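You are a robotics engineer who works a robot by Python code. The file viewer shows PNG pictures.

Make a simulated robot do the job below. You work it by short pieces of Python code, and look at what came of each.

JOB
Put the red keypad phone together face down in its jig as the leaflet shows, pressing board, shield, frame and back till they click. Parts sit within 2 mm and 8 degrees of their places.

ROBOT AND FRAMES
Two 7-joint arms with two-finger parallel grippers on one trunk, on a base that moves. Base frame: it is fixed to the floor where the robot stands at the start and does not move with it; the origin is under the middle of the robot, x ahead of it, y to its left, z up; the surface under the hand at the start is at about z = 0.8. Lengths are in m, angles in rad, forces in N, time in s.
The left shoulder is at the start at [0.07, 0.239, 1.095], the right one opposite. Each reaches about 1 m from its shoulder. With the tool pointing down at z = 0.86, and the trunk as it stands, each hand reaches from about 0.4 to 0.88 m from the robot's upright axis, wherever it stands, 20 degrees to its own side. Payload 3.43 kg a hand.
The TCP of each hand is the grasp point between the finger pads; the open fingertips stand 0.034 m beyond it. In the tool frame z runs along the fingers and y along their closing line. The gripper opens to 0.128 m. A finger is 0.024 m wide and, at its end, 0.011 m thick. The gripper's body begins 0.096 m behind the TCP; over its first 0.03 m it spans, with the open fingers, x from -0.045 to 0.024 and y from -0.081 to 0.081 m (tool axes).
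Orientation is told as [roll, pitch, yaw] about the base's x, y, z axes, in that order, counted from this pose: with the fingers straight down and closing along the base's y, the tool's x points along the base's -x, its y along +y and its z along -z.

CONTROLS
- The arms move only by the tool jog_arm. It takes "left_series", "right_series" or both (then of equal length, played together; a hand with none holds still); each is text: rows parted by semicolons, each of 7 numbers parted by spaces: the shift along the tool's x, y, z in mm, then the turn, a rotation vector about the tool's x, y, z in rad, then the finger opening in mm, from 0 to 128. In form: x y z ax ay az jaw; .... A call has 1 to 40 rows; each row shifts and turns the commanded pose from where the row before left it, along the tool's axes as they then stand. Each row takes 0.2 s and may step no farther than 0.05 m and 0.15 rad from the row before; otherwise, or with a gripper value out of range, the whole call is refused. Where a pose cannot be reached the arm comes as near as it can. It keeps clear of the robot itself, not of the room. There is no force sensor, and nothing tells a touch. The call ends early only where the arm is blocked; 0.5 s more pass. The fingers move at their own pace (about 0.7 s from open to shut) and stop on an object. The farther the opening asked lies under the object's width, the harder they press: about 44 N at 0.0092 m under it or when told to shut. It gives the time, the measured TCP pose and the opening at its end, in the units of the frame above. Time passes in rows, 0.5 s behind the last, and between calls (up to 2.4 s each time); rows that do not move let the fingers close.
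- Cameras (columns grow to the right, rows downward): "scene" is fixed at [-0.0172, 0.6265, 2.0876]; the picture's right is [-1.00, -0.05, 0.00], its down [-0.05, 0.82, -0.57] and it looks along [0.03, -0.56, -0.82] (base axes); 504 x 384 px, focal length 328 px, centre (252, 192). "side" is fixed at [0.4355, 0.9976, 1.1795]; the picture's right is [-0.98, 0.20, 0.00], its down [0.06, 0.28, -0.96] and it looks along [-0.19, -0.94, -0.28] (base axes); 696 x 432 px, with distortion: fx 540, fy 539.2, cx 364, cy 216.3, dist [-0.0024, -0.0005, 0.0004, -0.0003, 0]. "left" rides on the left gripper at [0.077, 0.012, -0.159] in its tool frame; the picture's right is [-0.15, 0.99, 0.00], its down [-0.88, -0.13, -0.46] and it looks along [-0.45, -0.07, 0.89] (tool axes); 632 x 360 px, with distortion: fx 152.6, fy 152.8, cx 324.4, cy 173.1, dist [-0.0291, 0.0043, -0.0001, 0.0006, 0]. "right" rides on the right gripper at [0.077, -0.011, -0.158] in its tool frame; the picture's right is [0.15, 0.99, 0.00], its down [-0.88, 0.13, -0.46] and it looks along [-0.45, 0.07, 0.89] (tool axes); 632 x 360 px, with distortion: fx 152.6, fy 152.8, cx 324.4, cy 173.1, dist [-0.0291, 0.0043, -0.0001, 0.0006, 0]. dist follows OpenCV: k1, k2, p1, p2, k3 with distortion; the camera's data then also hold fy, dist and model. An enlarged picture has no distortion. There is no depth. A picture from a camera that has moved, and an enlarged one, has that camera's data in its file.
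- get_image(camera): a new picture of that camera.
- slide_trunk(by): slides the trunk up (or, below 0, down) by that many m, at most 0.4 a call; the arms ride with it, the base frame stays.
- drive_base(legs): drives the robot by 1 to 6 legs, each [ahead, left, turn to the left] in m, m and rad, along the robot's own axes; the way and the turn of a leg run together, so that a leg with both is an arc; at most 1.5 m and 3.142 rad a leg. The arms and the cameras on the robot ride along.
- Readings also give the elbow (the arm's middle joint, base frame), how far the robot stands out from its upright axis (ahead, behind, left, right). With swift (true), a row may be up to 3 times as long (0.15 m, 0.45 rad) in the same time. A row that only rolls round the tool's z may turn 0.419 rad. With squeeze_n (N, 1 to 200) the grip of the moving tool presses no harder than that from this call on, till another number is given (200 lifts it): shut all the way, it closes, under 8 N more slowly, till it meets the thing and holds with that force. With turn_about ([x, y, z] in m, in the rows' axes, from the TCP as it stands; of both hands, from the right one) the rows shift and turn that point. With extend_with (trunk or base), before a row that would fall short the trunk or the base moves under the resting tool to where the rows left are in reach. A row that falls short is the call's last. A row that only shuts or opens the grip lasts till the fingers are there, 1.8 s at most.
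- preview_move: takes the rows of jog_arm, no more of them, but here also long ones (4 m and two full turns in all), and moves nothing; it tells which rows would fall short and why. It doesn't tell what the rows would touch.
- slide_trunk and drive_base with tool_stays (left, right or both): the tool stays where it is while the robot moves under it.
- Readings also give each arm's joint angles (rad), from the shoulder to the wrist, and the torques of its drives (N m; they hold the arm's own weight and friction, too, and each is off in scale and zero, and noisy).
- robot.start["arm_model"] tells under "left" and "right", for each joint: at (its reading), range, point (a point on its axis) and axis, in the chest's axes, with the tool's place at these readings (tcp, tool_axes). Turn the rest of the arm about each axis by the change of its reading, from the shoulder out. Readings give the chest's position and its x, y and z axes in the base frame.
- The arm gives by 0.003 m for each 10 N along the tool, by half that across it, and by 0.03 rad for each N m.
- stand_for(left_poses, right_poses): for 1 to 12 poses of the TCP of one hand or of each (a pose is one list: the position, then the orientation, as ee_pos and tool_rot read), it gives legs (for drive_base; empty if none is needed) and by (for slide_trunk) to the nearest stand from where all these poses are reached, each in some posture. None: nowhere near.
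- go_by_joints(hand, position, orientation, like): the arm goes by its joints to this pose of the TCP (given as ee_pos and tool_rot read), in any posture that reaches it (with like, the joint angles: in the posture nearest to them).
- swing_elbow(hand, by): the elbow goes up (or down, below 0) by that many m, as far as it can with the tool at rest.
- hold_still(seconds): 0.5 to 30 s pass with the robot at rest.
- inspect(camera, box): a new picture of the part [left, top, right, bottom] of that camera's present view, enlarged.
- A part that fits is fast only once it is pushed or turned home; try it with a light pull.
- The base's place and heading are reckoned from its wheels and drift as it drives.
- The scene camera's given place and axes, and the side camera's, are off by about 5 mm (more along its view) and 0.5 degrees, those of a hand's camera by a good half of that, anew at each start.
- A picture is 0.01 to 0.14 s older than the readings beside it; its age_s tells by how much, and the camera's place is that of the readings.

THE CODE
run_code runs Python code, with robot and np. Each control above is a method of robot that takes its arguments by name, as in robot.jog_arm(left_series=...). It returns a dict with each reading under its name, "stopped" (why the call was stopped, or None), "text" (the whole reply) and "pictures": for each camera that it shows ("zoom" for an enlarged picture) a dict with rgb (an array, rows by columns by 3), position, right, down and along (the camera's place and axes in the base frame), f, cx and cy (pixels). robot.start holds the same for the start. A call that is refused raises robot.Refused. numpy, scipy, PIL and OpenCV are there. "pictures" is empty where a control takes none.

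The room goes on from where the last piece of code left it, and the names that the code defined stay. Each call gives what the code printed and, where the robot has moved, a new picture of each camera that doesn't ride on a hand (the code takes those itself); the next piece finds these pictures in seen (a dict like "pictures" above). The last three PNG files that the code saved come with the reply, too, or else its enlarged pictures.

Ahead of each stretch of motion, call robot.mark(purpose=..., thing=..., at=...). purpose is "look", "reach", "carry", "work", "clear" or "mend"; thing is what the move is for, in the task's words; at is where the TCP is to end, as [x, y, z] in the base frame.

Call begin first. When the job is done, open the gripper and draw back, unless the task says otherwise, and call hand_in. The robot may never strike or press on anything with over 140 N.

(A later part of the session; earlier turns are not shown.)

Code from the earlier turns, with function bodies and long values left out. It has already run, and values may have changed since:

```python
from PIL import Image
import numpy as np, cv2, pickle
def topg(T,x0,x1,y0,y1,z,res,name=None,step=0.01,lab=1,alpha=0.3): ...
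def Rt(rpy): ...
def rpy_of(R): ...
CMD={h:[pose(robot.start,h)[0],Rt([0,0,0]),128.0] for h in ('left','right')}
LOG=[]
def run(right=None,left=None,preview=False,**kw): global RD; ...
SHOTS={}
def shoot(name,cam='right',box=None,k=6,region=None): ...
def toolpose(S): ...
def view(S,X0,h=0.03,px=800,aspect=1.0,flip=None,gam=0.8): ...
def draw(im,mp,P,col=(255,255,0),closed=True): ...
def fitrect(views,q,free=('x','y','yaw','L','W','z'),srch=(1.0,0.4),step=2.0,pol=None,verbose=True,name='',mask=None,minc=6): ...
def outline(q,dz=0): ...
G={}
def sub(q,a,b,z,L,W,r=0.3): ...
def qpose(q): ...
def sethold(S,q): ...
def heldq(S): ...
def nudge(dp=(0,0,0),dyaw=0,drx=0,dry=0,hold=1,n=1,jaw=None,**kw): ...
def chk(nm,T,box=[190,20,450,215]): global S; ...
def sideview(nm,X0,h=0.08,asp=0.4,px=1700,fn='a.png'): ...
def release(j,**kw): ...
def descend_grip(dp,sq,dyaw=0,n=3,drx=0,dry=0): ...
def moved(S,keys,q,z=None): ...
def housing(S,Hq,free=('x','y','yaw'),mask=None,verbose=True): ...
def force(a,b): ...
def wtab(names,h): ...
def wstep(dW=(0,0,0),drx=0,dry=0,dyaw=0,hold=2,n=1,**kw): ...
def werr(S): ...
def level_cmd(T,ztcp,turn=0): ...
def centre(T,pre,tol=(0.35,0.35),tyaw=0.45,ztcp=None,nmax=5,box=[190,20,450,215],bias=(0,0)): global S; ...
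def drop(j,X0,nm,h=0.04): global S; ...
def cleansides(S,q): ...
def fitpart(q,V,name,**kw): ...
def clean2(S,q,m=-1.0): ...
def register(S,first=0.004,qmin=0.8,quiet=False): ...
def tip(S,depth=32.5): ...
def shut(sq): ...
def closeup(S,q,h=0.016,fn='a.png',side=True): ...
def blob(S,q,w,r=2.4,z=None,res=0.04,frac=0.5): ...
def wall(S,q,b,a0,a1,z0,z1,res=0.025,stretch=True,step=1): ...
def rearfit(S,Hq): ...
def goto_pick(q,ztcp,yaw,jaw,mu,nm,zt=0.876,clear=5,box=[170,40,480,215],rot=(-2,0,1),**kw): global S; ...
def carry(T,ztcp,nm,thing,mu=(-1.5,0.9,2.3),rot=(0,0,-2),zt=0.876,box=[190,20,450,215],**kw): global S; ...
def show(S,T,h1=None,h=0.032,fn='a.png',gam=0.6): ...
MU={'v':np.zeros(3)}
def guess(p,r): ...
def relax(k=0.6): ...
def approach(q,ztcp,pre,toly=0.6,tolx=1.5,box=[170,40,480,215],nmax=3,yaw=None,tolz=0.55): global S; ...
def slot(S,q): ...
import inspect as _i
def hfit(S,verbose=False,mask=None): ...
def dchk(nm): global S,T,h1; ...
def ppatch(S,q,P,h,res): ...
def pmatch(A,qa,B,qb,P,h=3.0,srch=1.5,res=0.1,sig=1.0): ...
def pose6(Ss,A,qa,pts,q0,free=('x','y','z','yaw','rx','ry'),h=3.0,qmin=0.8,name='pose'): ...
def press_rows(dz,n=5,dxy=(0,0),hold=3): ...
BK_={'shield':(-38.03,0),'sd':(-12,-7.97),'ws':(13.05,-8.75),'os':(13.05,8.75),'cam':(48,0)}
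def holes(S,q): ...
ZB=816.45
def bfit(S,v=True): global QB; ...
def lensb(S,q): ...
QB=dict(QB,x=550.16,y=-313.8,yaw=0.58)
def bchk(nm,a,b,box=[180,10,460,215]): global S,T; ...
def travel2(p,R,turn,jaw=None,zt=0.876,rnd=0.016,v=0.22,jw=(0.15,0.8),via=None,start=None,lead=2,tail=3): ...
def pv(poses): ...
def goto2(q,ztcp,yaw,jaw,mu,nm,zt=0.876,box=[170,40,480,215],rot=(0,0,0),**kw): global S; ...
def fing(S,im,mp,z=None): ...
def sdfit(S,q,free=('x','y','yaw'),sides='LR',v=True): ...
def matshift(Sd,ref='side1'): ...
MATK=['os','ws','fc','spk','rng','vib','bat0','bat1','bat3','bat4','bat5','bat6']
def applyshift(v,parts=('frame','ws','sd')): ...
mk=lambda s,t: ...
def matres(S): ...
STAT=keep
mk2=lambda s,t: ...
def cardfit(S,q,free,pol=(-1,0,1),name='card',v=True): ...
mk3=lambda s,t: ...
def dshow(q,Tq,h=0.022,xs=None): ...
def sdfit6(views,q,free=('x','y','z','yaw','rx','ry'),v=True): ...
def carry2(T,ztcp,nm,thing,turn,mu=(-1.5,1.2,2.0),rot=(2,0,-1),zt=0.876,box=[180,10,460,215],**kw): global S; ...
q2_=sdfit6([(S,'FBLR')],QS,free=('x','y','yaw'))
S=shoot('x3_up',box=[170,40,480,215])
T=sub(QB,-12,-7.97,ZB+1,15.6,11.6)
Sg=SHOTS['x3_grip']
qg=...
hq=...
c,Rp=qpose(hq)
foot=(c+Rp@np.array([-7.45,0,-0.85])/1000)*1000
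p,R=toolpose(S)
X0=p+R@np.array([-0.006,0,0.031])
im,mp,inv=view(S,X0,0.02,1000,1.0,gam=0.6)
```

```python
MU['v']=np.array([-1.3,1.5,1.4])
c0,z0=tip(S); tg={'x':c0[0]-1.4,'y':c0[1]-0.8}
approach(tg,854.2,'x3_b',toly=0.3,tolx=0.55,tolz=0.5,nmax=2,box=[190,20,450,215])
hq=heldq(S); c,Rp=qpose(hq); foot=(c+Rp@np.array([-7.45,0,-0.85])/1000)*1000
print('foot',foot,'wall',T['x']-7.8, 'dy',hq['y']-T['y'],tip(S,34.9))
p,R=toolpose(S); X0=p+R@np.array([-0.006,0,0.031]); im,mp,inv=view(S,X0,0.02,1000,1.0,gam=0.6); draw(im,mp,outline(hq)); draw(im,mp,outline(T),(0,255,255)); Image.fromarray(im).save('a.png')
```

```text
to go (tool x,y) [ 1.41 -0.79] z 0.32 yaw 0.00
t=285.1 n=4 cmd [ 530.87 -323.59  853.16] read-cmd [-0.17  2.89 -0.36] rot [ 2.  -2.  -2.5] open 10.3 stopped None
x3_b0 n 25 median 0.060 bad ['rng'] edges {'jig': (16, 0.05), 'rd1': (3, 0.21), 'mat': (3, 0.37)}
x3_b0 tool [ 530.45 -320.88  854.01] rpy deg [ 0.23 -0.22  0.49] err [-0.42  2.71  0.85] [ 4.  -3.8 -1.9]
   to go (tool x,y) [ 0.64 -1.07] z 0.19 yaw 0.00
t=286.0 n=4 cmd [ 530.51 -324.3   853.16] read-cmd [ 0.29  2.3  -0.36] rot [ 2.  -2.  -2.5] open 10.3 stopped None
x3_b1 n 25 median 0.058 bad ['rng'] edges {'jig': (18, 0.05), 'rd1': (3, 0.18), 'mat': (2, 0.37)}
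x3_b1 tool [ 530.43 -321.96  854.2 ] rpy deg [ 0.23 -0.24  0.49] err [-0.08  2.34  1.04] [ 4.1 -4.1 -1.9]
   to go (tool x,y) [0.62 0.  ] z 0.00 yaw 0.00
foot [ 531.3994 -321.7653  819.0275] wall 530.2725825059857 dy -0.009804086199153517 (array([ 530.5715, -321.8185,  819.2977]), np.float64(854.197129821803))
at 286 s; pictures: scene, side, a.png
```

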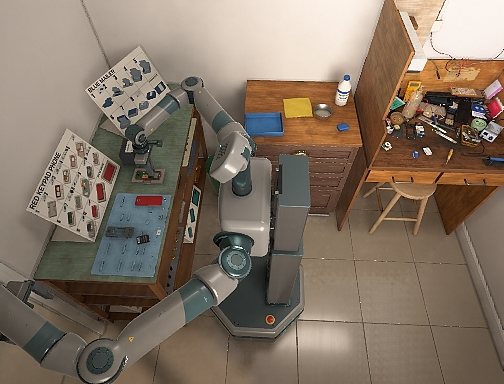

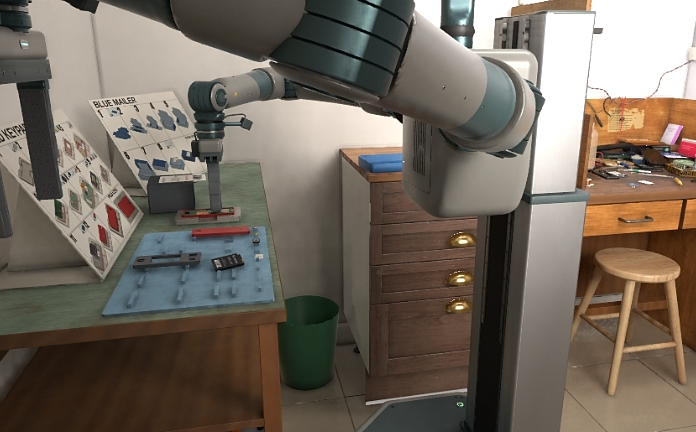

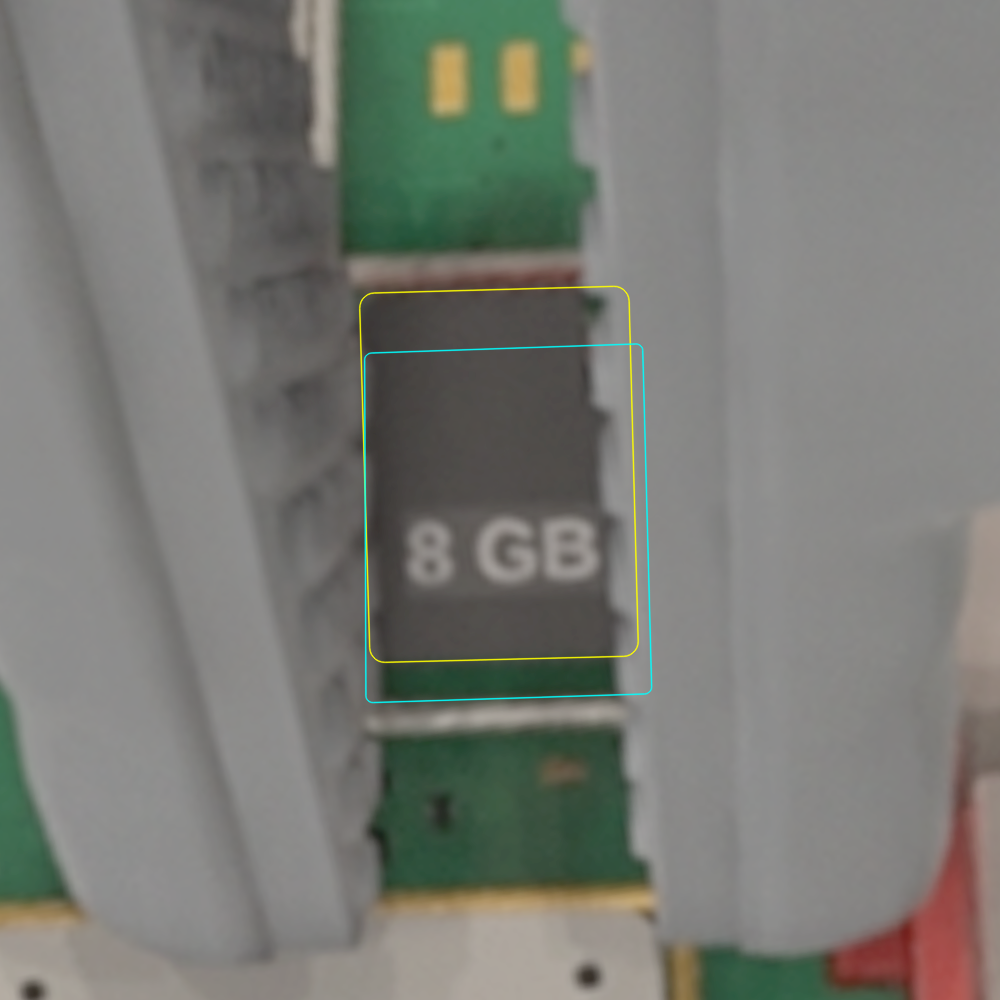

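```python
nudge((-0.65,0,0),hold=2)
S=shoot('x3_b2',box=[190,20,450,215]); register(S,0.003)
hq=heldq(S); c,Rp=qpose(hq); foot=(c+Rp@np.array([-7.45,0,-0.85])/1000)*1000
print('foot',foot,'wall',T['x']-7.8, 'dy',hq['y']-T['y'],tip(S,34.9))
```

```text
t=286.9 n=3 cmd [ 529.86 -324.3   853.16] read-cmd [-1.96  3.5  -0.16] rot [ 2.  -2.  -2.5] open 10.3 stopped None
x3_b2 n 25 median 0.050 bad ['rng'] edges {'jig': (16, 0.05), 'rd1': (3, 0.22), 'mat': (3, 0.35)}
x3_b2 tool [ 528.71 -321.3   853.66] rpy deg [ 0.22 -0.25  0.47] err [-1.15  3.    0.5 ] [ 3.8 -4.4 -2.3]
foot [ 529.6917 -321.1114  818.4919] wall 530.2725825059857 dy 0.643065021514019 (array([ 528.8637, -321.1643,  818.762 ]), np.float64(853.6613788415433))
at 287 s; pictures: scene, side, 2341_zoom.png, 2342_zoom.png, 2343_zoom.png
```

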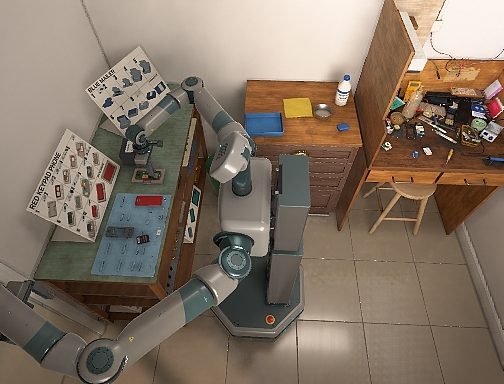

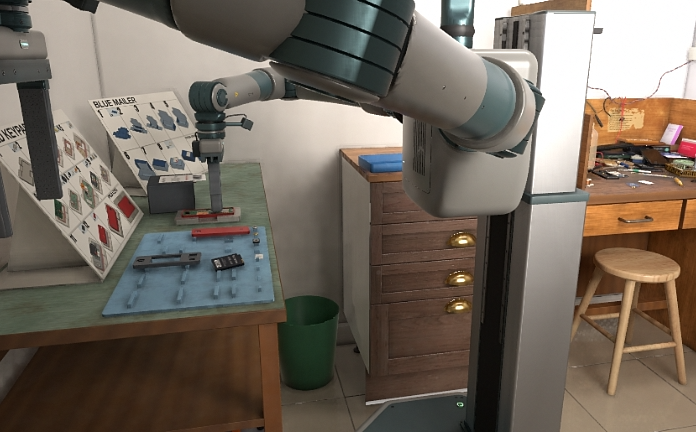

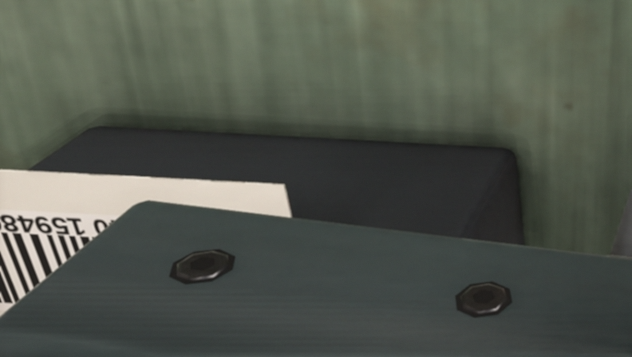

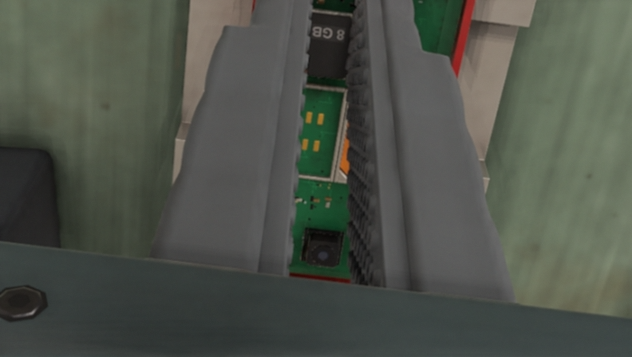

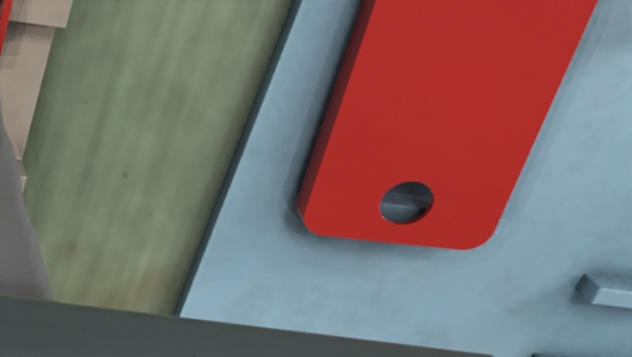

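```python
def sdchk(nm):
    global S,hq
    S=shoot(nm,box=[190,20,450,215]); register(S,0.003)
    hq=heldq(S); c,Rp=qpose(hq); foot=(c+Rp@np.array([-7.45,0,-0.85])/1000)*1000
    print('foot in from wall %.2f dy %.2f tipz %.2f'%(foot[0]-T['x']+7.8,hq['y']-T['y'],tip(S,34.9)[0][2]))
    p,R=toolpose(S); X0=p+R@np.array([-0.006,0,0.031]); im,mp,inv=view(S,X0,0.02,700,1.0,gam=0.6); draw(im,mp,outline(hq)); draw(im,mp,outline(T),(0,255,255)); Image.fromarray(im).save('a.png')
nudge((0.7,-0.5,0.3),hold=2); sdchk('x3_b3')
```

```text
t=287.6 n=3 cmd [ 530.56 -324.8   853.46] read-cmd [-2.56  4.   -0.36] rot [ 2.  -2.  -2.5] open 10.3 stopped None
x3_b3 n 25 median 0.056 bad ['rng'] edges {'jig': (16, 0.05), 'rd1': (3, 0.2), 'mat': (3, 0.36)}
x3_b3 tool [ 528.73 -321.3   853.76] rpy deg [ 0.22 -0.22  0.48] err [-1.82  3.5   0.3 ] [ 3.9 -3.7 -2. ]
foot in from wall -0.58 dy 0.64 tipz 818.87
at 288 s; pictures: scene, side, a.png
```

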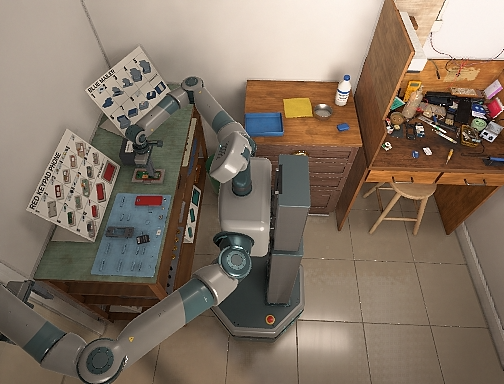

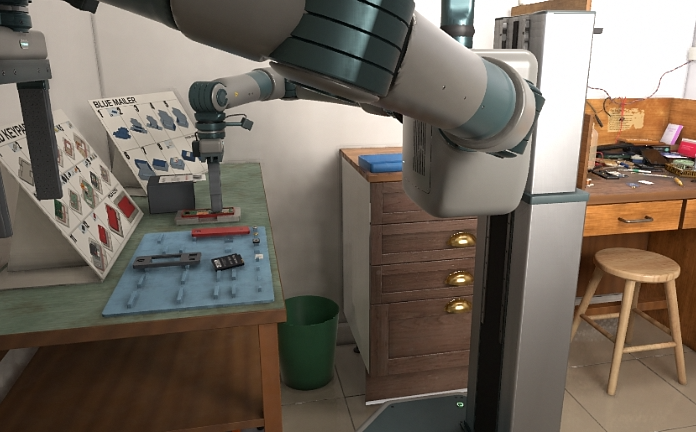

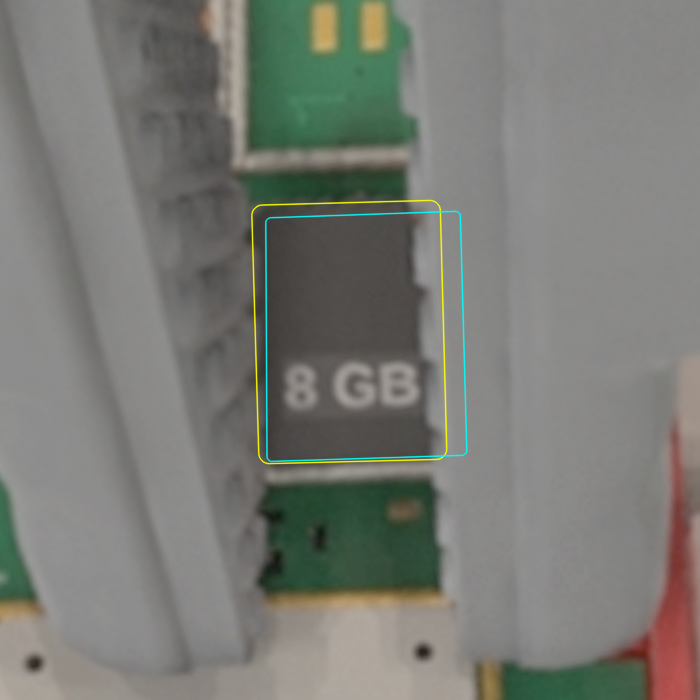

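```python
nudge((0.5,-0.25,0.3),hold=2); sdchk('x3_b4')
```

```text
t=288.3 n=3 cmd [ 531.06 -325.05  853.76] read-cmd [-0.96  2.35 -1.36] rot [ 2.   0.  -2.5] open 10.3 stopped None
x3_b4 n 25 median 0.063 bad ['rng'] edges {'jig': (16, 0.05), 'rd1': (3, 0.22), 'mat': (2, 0.37)}
x3_b4 tool [ 529.69 -322.22  853.96] rpy deg [ 0.23 -0.23  0.51] err [-1.36  2.83  0.2 ] [ 4.  -4.  -1.5]
foot in from wall 0.39 dy -0.27 tipz 819.06
at 288 s; pictures: scene, side, a.png
```

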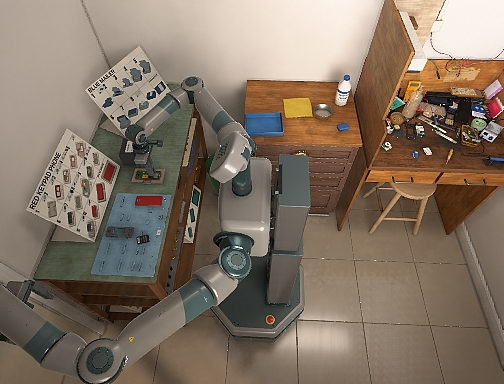

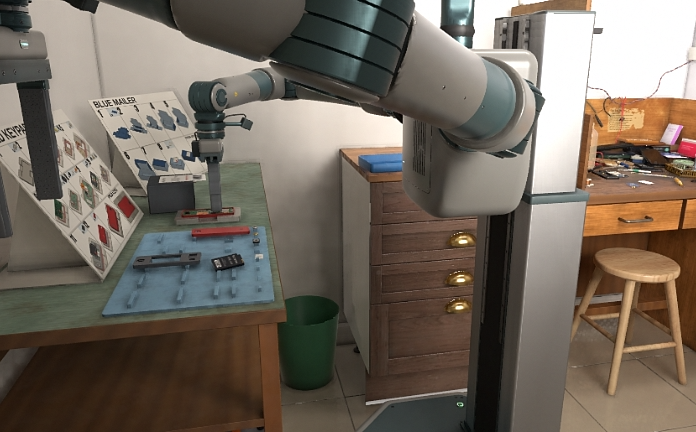

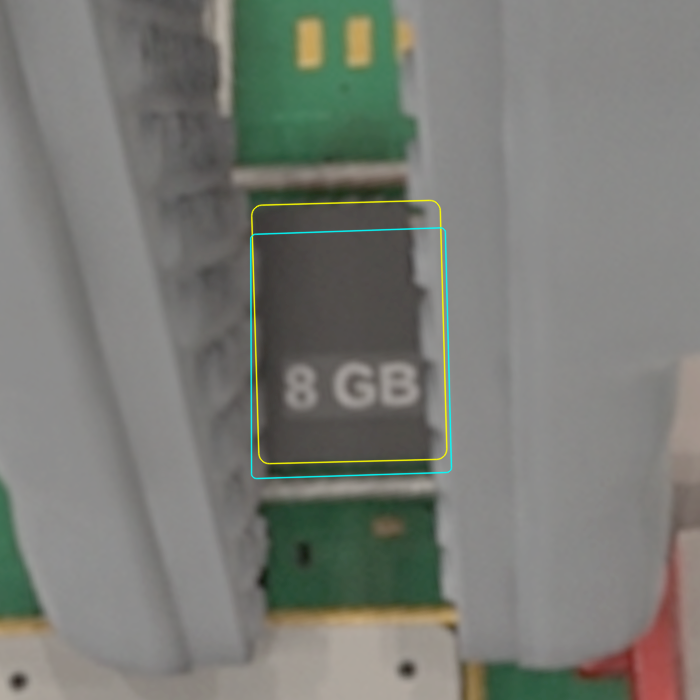

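```python
robot.mark(purpose='clear',thing='SD card',at=[0.5297,-0.3222,0.854])
release(15.0)
S=shoot('x3_rel',box=[190,20,450,215]); register(S,0.002)
im,mp,inv=view(S,[0.538,-0.3217,0.817],0.02,1000,1.0,gam=0.6); draw(im,mp,outline(T),(0,255,255)); Image.fromarray(im).save('a.png')
sideview('sd',[0.545,-0.318,0.817],h=0.035,fn='b.png',px=1200,asp=0.5)
```

```text
t=288.9 n=1 cmd [ 531.06 -325.05  853.76] read-cmd [-1.06  2.25 -1.26] rot [ 2.   0.  -2.5] open 15.3 stopped None
x3_rel n 25 median 0.053 bad ['rng'] edges {'jig': (14, 0.05), 'rd1': (3, 0.2), 'mat': (2, 0.37)}
x3_rel tool [ 529.6  -322.32  854.04] rpy deg [ 0.23 -0.17  0.5 ] err [-1.46  2.74  0.28] [ 4.  -3.  -1.7]
at 289 s; pictures: scene, side, a.png, b.png
```

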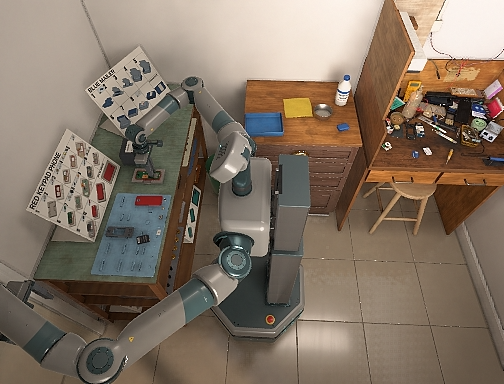

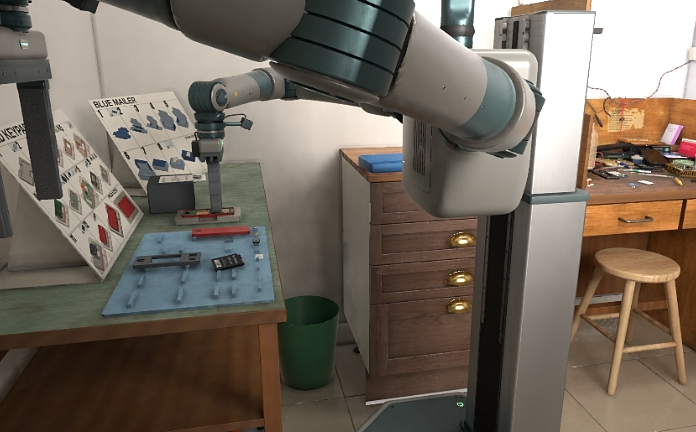

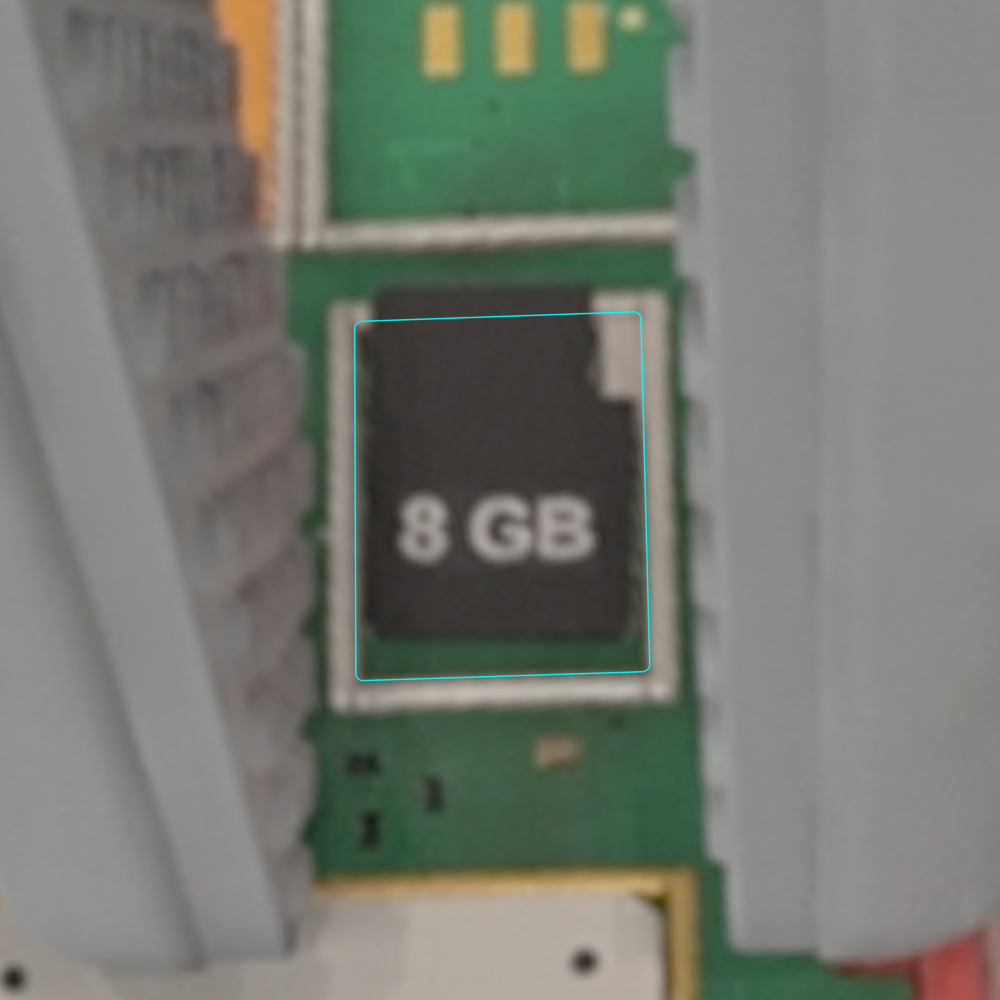

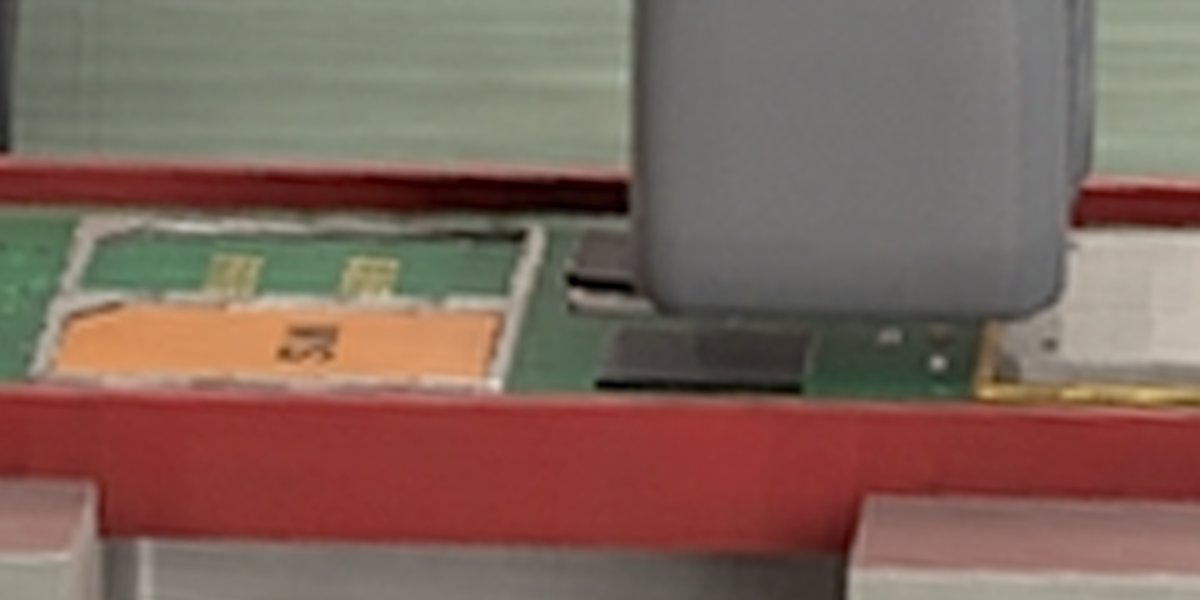

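```python
robot.mark(purpose='work',thing='SD card',at=[0.5395,-0.3217,0.8527])
p,R,j=CMD['right']; 
P=lambda x,y,z: np.array([x,y,z])/1000
w=[(P(534,-324.6,855.2),R,0),(P(540,-324.0,855.2),R,0),(P(543.5,-323.7,854.2),R,0),(P(544,-323.7,852),R,0),(P(544,-323.7,850.6),R,0),(P(544,-323.7,850.6),R,0),(P(544,-323.7,850.6),R,0)]
w+=[(P(544-d,-323.7,850.6),R,0) for d in (1.2,2.4,3.6,3.6,3.6)]
run(right=w,squeeze_n=5)
S=shoot('x3_d1',box=[190,20,450,215]); register(S,0.003); print(tip(S,34.9))
im,mp,inv=view(S,[0.538,-0.3217,0.817],0.025,1000,1.0,gam=0.6); Image.fromarray(im).save('a.png')
sideview('sd',[0.545,-0.318,0.817],h=0.035,fn='b.png',px=1200,asp=0.5)
```

```text
t=291.4 n=12 cmd [ 540.4 -323.7  850.6] read-cmd [-1.1  2.6  1. ] rot [ 3.   4.  -1.5] open 0.0 stopped None
x3_d1 n 24 median 0.052 bad [] edges {'jig': (28, 0.04), 'mat': (2, 0.34)}
x3_d1 tool [ 539.09 -320.99  852.49] rpy deg [ 0.19 -0.02  0.48] err [-1.31  2.71  1.89] [ 3.3 -0.3 -2.1]
(array([ 539.0984, -320.8772,  817.5905]), np.float64(852.4903303927641))
at 292 s; pictures: scene, side, a.png, b.png
```

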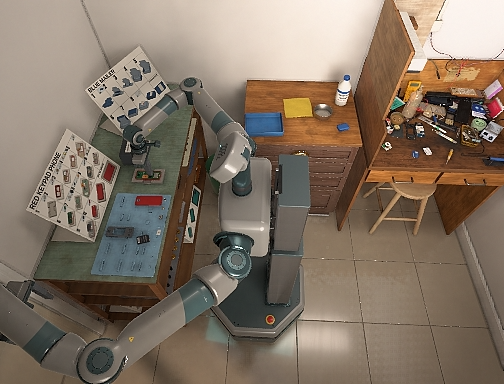

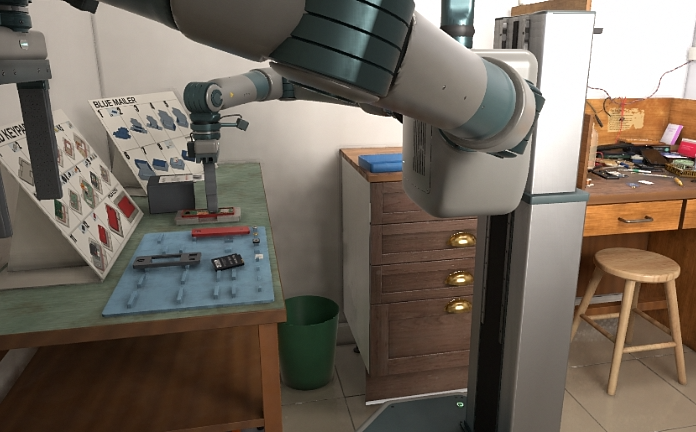

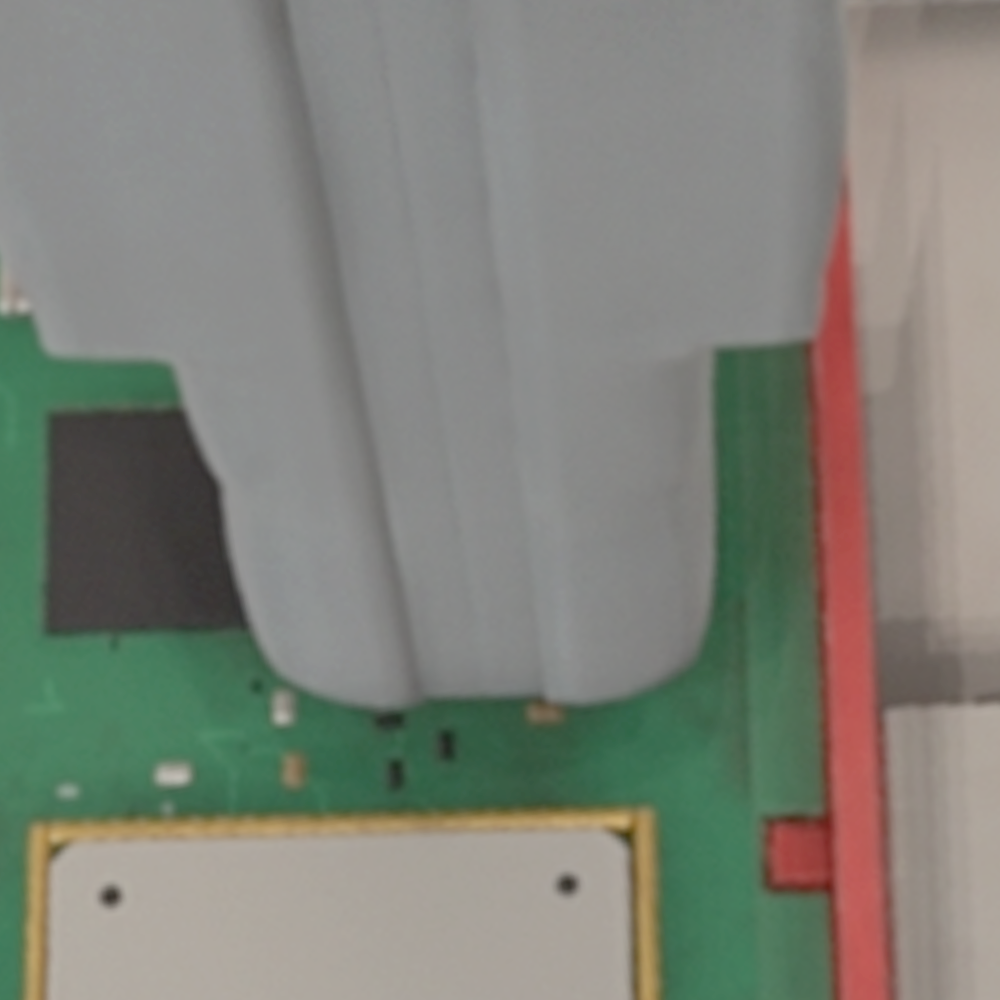

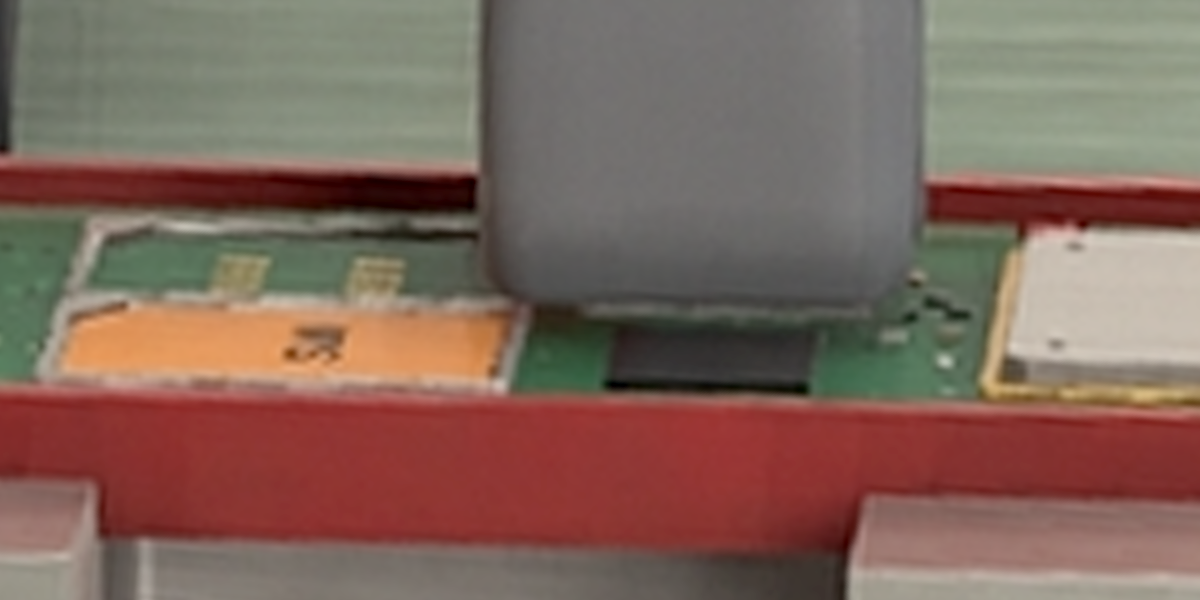

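```python
print(STAT); print(G['ws']); print(MATK)
Sd,im,mp,inv=sideview('map',[0.54,-0.05,0.806],h=0.17,asp=0.5,px=1700,fn='a.png')
topg(Sd,0.39,0.70,-0.26,0.12,0.8045,0.00025,'b.png',step=0.02)
```

```text
{'mat': {'q': {'x': 547.2535871904264, 'y': -11.205018472880221, 'yaw': np.float64(0.5457905138285282), 'L': 259.9532107488122, 'W': 399.7094462593152, 'z': 804.2271037330831, 'r': 8}, 'pol': (0.3, 0, -1), 'step': 12, 'mask': None}, 'jig': {'q': {'x': 549.6, 'y': -313.98, 'yaw': 0.66, 'L': 150, 'W': 84, 'z': 813.8, 'r': 6}, 'pol': (-1, 0, -1), 'step': 6, 'mask': <function <lambda> at 0x7f8a6ce92660>}, 'rk1': {'q': {'x': 507.60703490299136, 'y': 78.26903053843094, 'yaw': np.float64(0.5329567824259172), 'L': 5.925427449256878, 'W': 33.84457000946852, 'z': 810.9, 'r': 0.2}, 'pol': (-1, -1, -1), 'step': 3, 'mask': None}, 'rk2': {'q': {'x': 481.5987756565854, 'y': 78.05949663507266, 'yaw': np.float64(0.5329567824259172), 'L': 5.948675795357516, 'W': 33.82079778333691, 'z': 810.9, 'r': 0.2}, 'pol': (-1, -1, -1), 'step': 3, 'mask': None}, 'rh1': {'q': {'x': 564.3271492993218, 'y': 148.9357856354246, 'yaw': np.float64(0.5329567824259172), 'L': 6.00753306917722, 'W': 50.0820107459083, 'z': 810.9, 'r': 0.2}, 'pol': (-1, -1, -1), 'step': 3, 'mask': None}, 'rd1': {'q': {'x': 586.9714400324781, 'y': -78.00124490916865, 'yaw': np.float64(0.5329567824259172), 'L': 5.995908141502185, 'W': 30.506232423340066, 'z': 811.199931405713, 'r': 0.2}, 'pol': (-1, -1, -1), 'step': 3, 'mask': None}, 'rd2': {'q': {'x': 618.7376368283823, 'y': -76.79655911092014, 'yaw': np.float64(0.5329567824259172), 'L': 6.013127790908556, 'W': 28.64590706986755, 'z': 811.2089558690168, 'r': 0.2}, 'pol': (-1, -1, -1), 'step': 3, 'mask': None}, 'rb': {'q': {'x': 638.4614142960364, 'y': -159.51438205493028, 'yaw':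 np.float64(0.5329567824259172), 'L': 5.9647322014531525, 'W': 52.489323871876735, 'z': 811.5151664128166, 'r': 0.2}, 'pol': (-1, -1, -1), 'step': 3, 'mask': None}, 'pw': {'q': {'x': 439.5061085548586, 'y': -36.15512789696224, 'yaw': np.float64(0.5329567824259172), 'L': 10.370035899107972, 'W': 6.637301150912478, 'z': 811.2941955552101, 'r': 0.2}, 'pol': (-1, -1, -1), 'step': 3, 'mask': None}}
{'x': 435.80311715384494, 'y': -12.723058719277459, 'yaw': np.float64(-92.13984647165806), 'L': 25.024766705023723, 'W': 15.05079063231949, 'r': 0.4, 'z': 805.1482676355827}
['os', 'ws', 'fc', 'spk', 'rng', 'vib', 'bat0', 'bat1', 'bat3', 'bat4', 'bat5', 'bat6']
at 292 s; pictures: a.png, b.png
```

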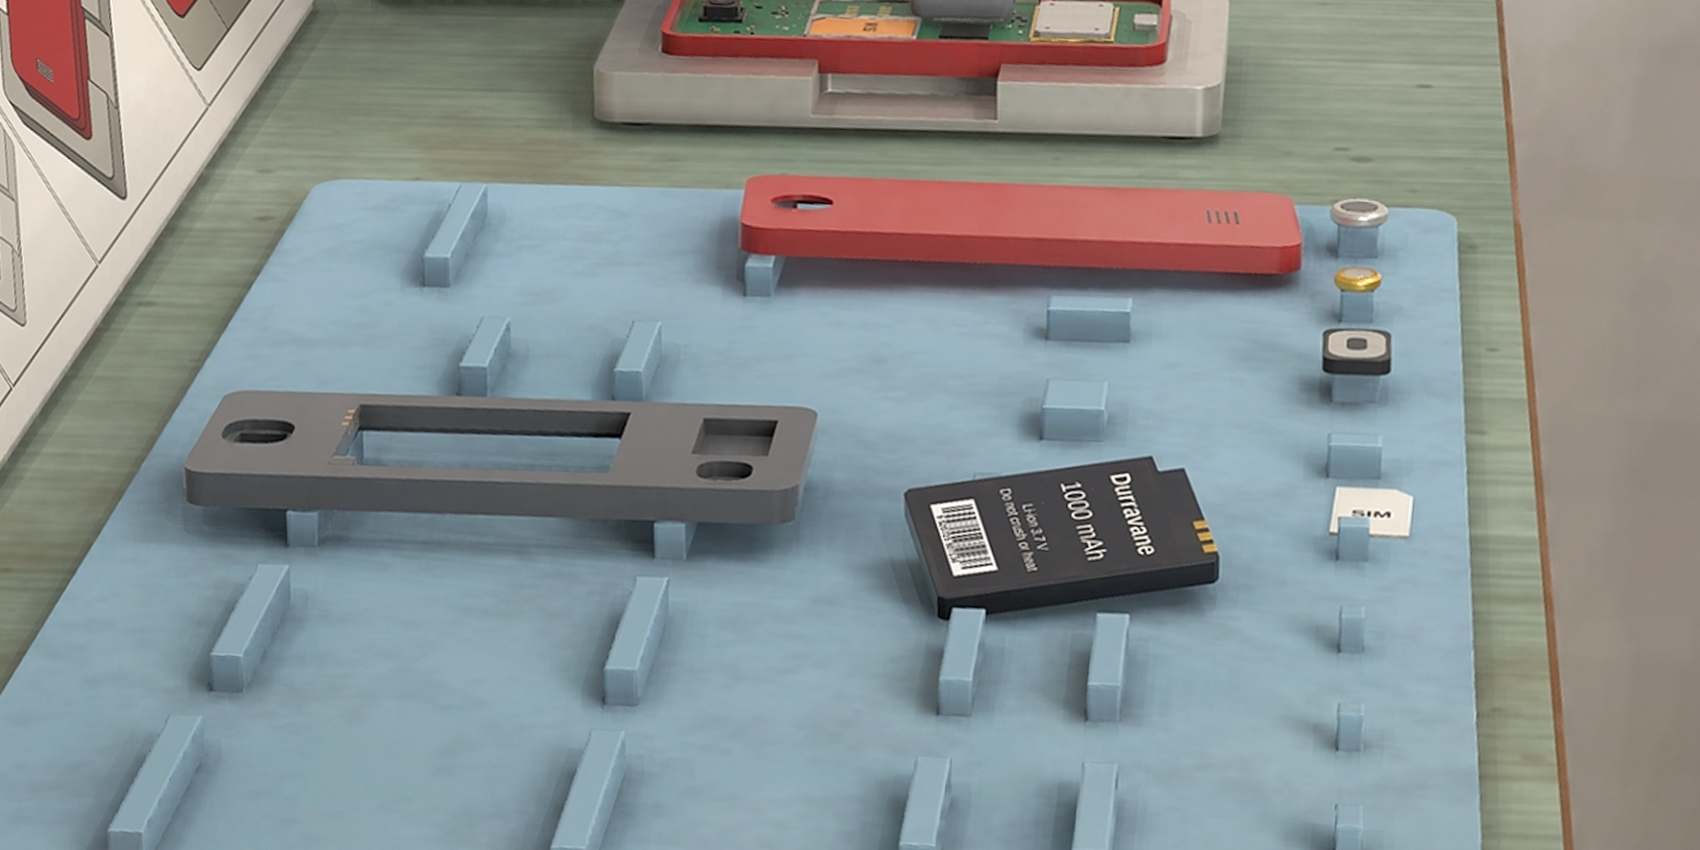

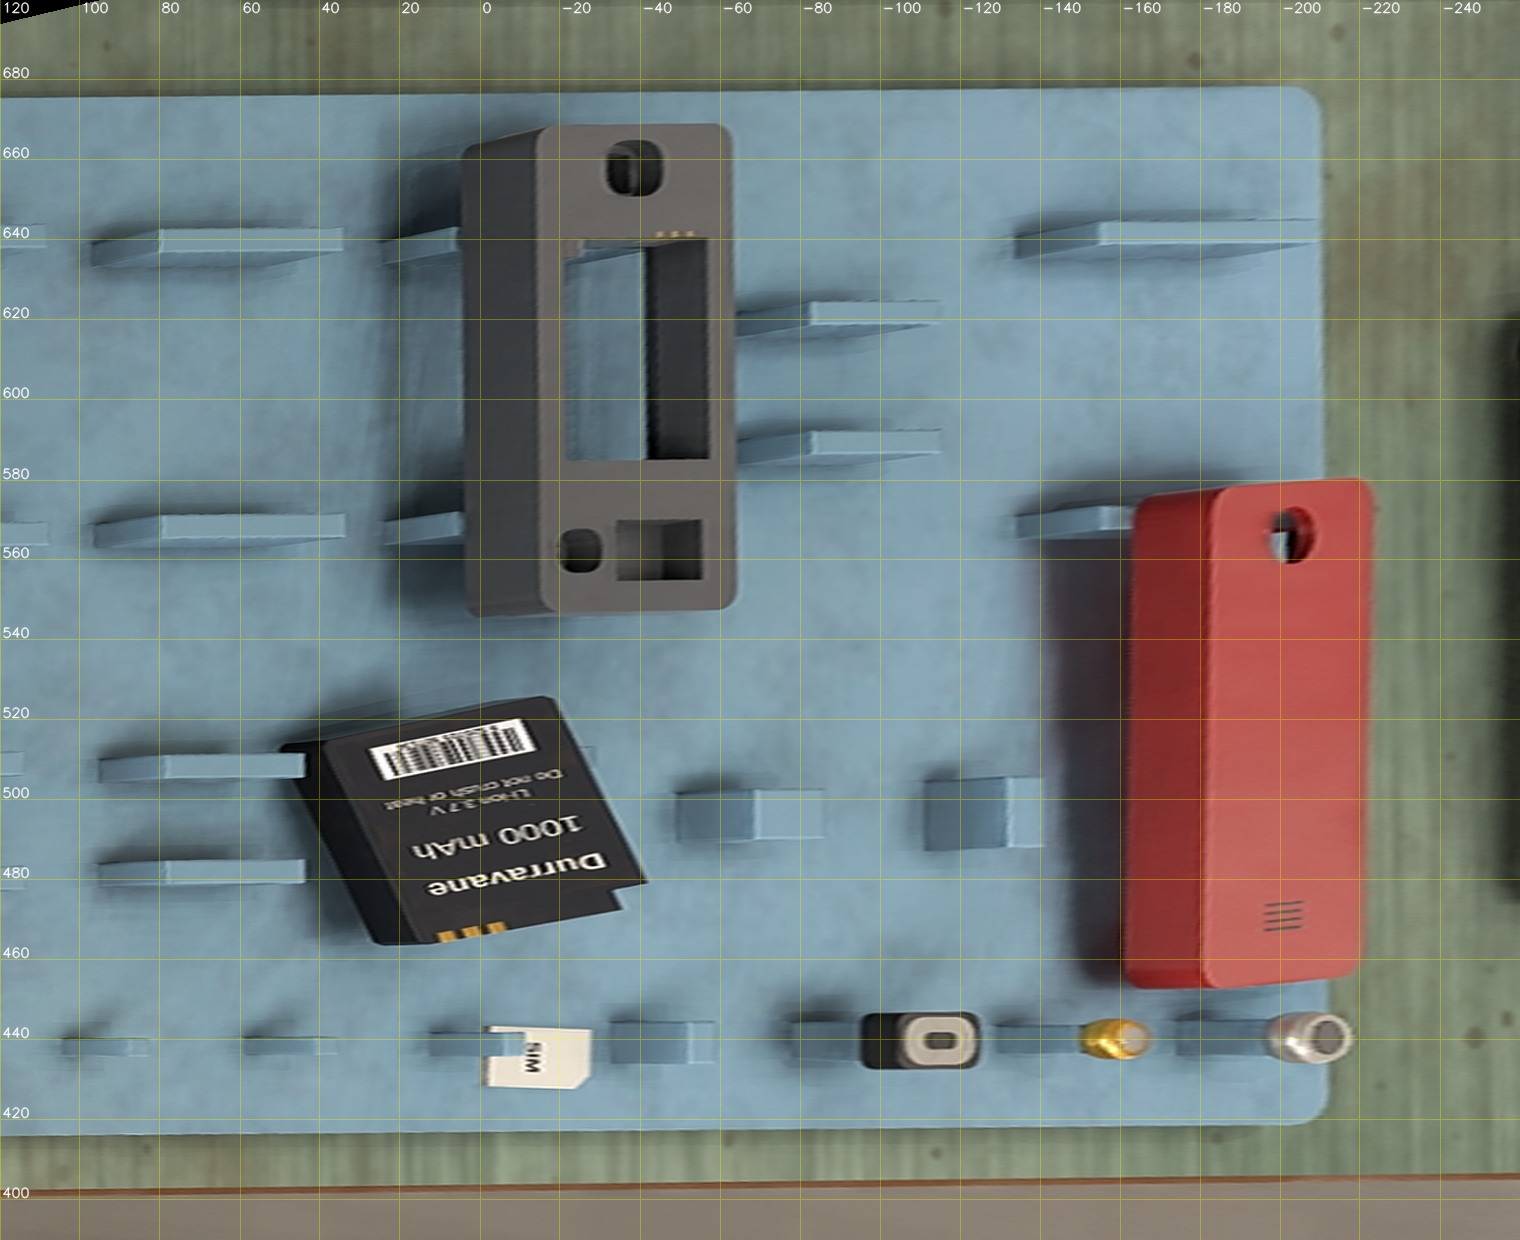

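```python
p0,R0,j0=CMD['right']
P=lambda x,y,z: np.array([x,y,z])/1000
Ry=lambda a: Rt([0,0,np.radians(a)])
w=[(p0+[0,0,0.03],R0,0),(P(436,-13,876),Ry(-92),0),(P(436,-13,838),Ry(-92),0),(P(430,-13,838),Ry(-45),0),(P(420,-13,838),Ry(0),0),(P(420,-13,850),Ry(0),22),(P(403,-13,850),Ry(0),22),(P(403,-13,835),Ry(0),22)]
print(run(right=w,preview=True))
for c,R,j,r in LOG:
    if c[0]<0.46: print(r['t'],np.round(c*1000,1),np.round(np.degrees(rpy_of(R))[2],1),j,np.round(np.array(r['right_ee_pos'])*1000-c*1000,1),r['right_joint angles'])
```

```text
every row is in reach
61.5 [440.6  55.1 850.7] 0.4 16.0 [-2.7  1.7  1.2] [1.663, 0.157, -1.672, 2.014, -1.524, 1.454, -1.3]
62.8 [440.6  53.3 845. ] 0.4 16.0 [-1.3  0.6  1.4] [1.655, 0.164, -1.679, 2.021, -1.534, 1.449, -1.3]
63.7 [440.6  54.7 845. ] 0.4 16.0 [0.5 1.1 2. ] [1.655, 0.161, -1.679, 2.014, -1.534, 1.449, -1.302]
64.5 [440.6  54.7 845. ] 0.4 0 [0.4 0.9 2.1] [1.656, 0.161, -1.681, 2.018, -1.538, 1.45, -1.299]
73.8 [440.1 100.8 849.5] 0.4 16.0 [-0.1  0.7  1.7] [1.66, 0.052, -1.665, 1.915, -1.518, 1.457, -1.295]
75.1 [440.1 100.2 845.3] 0.4 16.0 [-1.9  2.5  1.3] [1.653, 0.052, -1.67, 1.918, -1.527, 1.454, -1.292]
76.1 [440.1 100.2 845.3] 0.4 0 [-1.6  0.9  1.8] [1.651, 0.058, -1.669, 1.92, -1.527, 1.45, -1.292]
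76.8 [440.1 100.2 845.3] 0.4 13 [-1.5  1.5  1.3] [1.655, 0.054, -1.67, 1.923, -1.532, 1.452, -1.286]
77.5 [440.1 100.2 845.3] 0.4 0 [-1.4  1.2  1.4] [1.653, 0.054, -1.67, 1.922, -1.529, 1.454, -1.288]
90.1 [440.  146.3 849.6] 0.4 21.0 [1.9 2.  0.7] [1.656, -0.054, -1.665, 1.798, -1.511, 1.457, -1.302]
91.4 [439.6 145.9 845.1] 0.4 21.0 [-0.   0.8  2.1] [1.651, -0.052, -1.67, 1.801, -1.518, 1.454, -1.3]
93.1 [439.6 145.9 845.1] 0.4 0 [-0.4  0.8  2.3] [1.651, -0.051, -1.67, 1.806, -1.522, 1.45, -1.297]
157.1 [440.1   8.7 849.1] 0.4 15.0 [-1.7  3.1  2.7] [1.646, 0.271, -1.672, 2.108, -1.553, 1.461, -1.314]
158.4 [440.    7.9 845. ] 0.4 15.0 [-2.3  2.4  2.8] [1.639, 0.274, -1.679, 2.114, -1.564, 1.457, -1.312]
159.2 [440.    7.9 845. ] 0.4 0 [-2.4  2.9  3.1] [1.639, 0.272, -1.677, 2.11, -1.56, 1.459, -1.314]
at 292 s; pictures: scene, side
```

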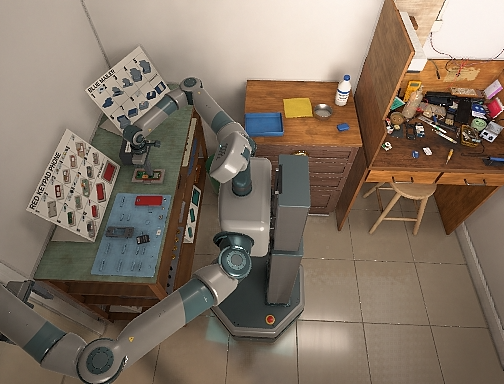

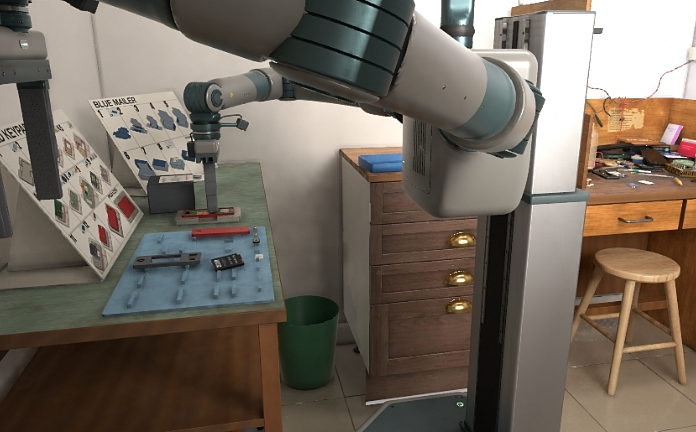

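```python
robot.mark(purpose='reach',thing='white SIM',at=[0.4358,-0.0127,0.840])
goto2({'x':435.8,'y':-12.9},844.0,-92.0,0,(-1.5,2.2,2.4),'w_hov',zt=0.874,rnd=0.014)
print(tip(S,34.9))
sideview('sd',[0.545,-0.318,0.817],h=0.035,fn='b.png',px=1200,asp=0.5)
sideview('w_s',[0.436,-0.013,0.808],h=0.04,fn='c.png',px=1000,asp=0.6)
im,mp,inv=view(S,[0.436,-0.013,0.805],0.04,900,1.0,gam=0.7); draw(im,mp,outline(G['ws'])); Image.fromarray(im).save('a.png')
```

```text
t=296.5 n=21 cmd [437.3 -15.1 841.6] read-cmd [-1.8  1.3  1.9] rot [-1.9  4.1  4.7] open 0.0 stopped None
w_hov n 6 median 0.055 bad [] edges {'rd2': (10, 0.03), 'rh1': (3, 0.01), 'mat': (17, 0.04), 'rd1': (11, 0.02), 'rk1': (14, 0.02), 'rk2': (12, 0.03)}
w_hov tool [436.42 -12.93 843.07] rpy deg [ -0.19  -0.18 -91.54] err [-0.88  2.17  1.47] [-3.   3.3  8.1]
(array([436.3055, -13.0395, 808.1735]), np.float64(843.0731725254645))
at 297 s; pictures: scene, side, b.png, c.png, a.png
```

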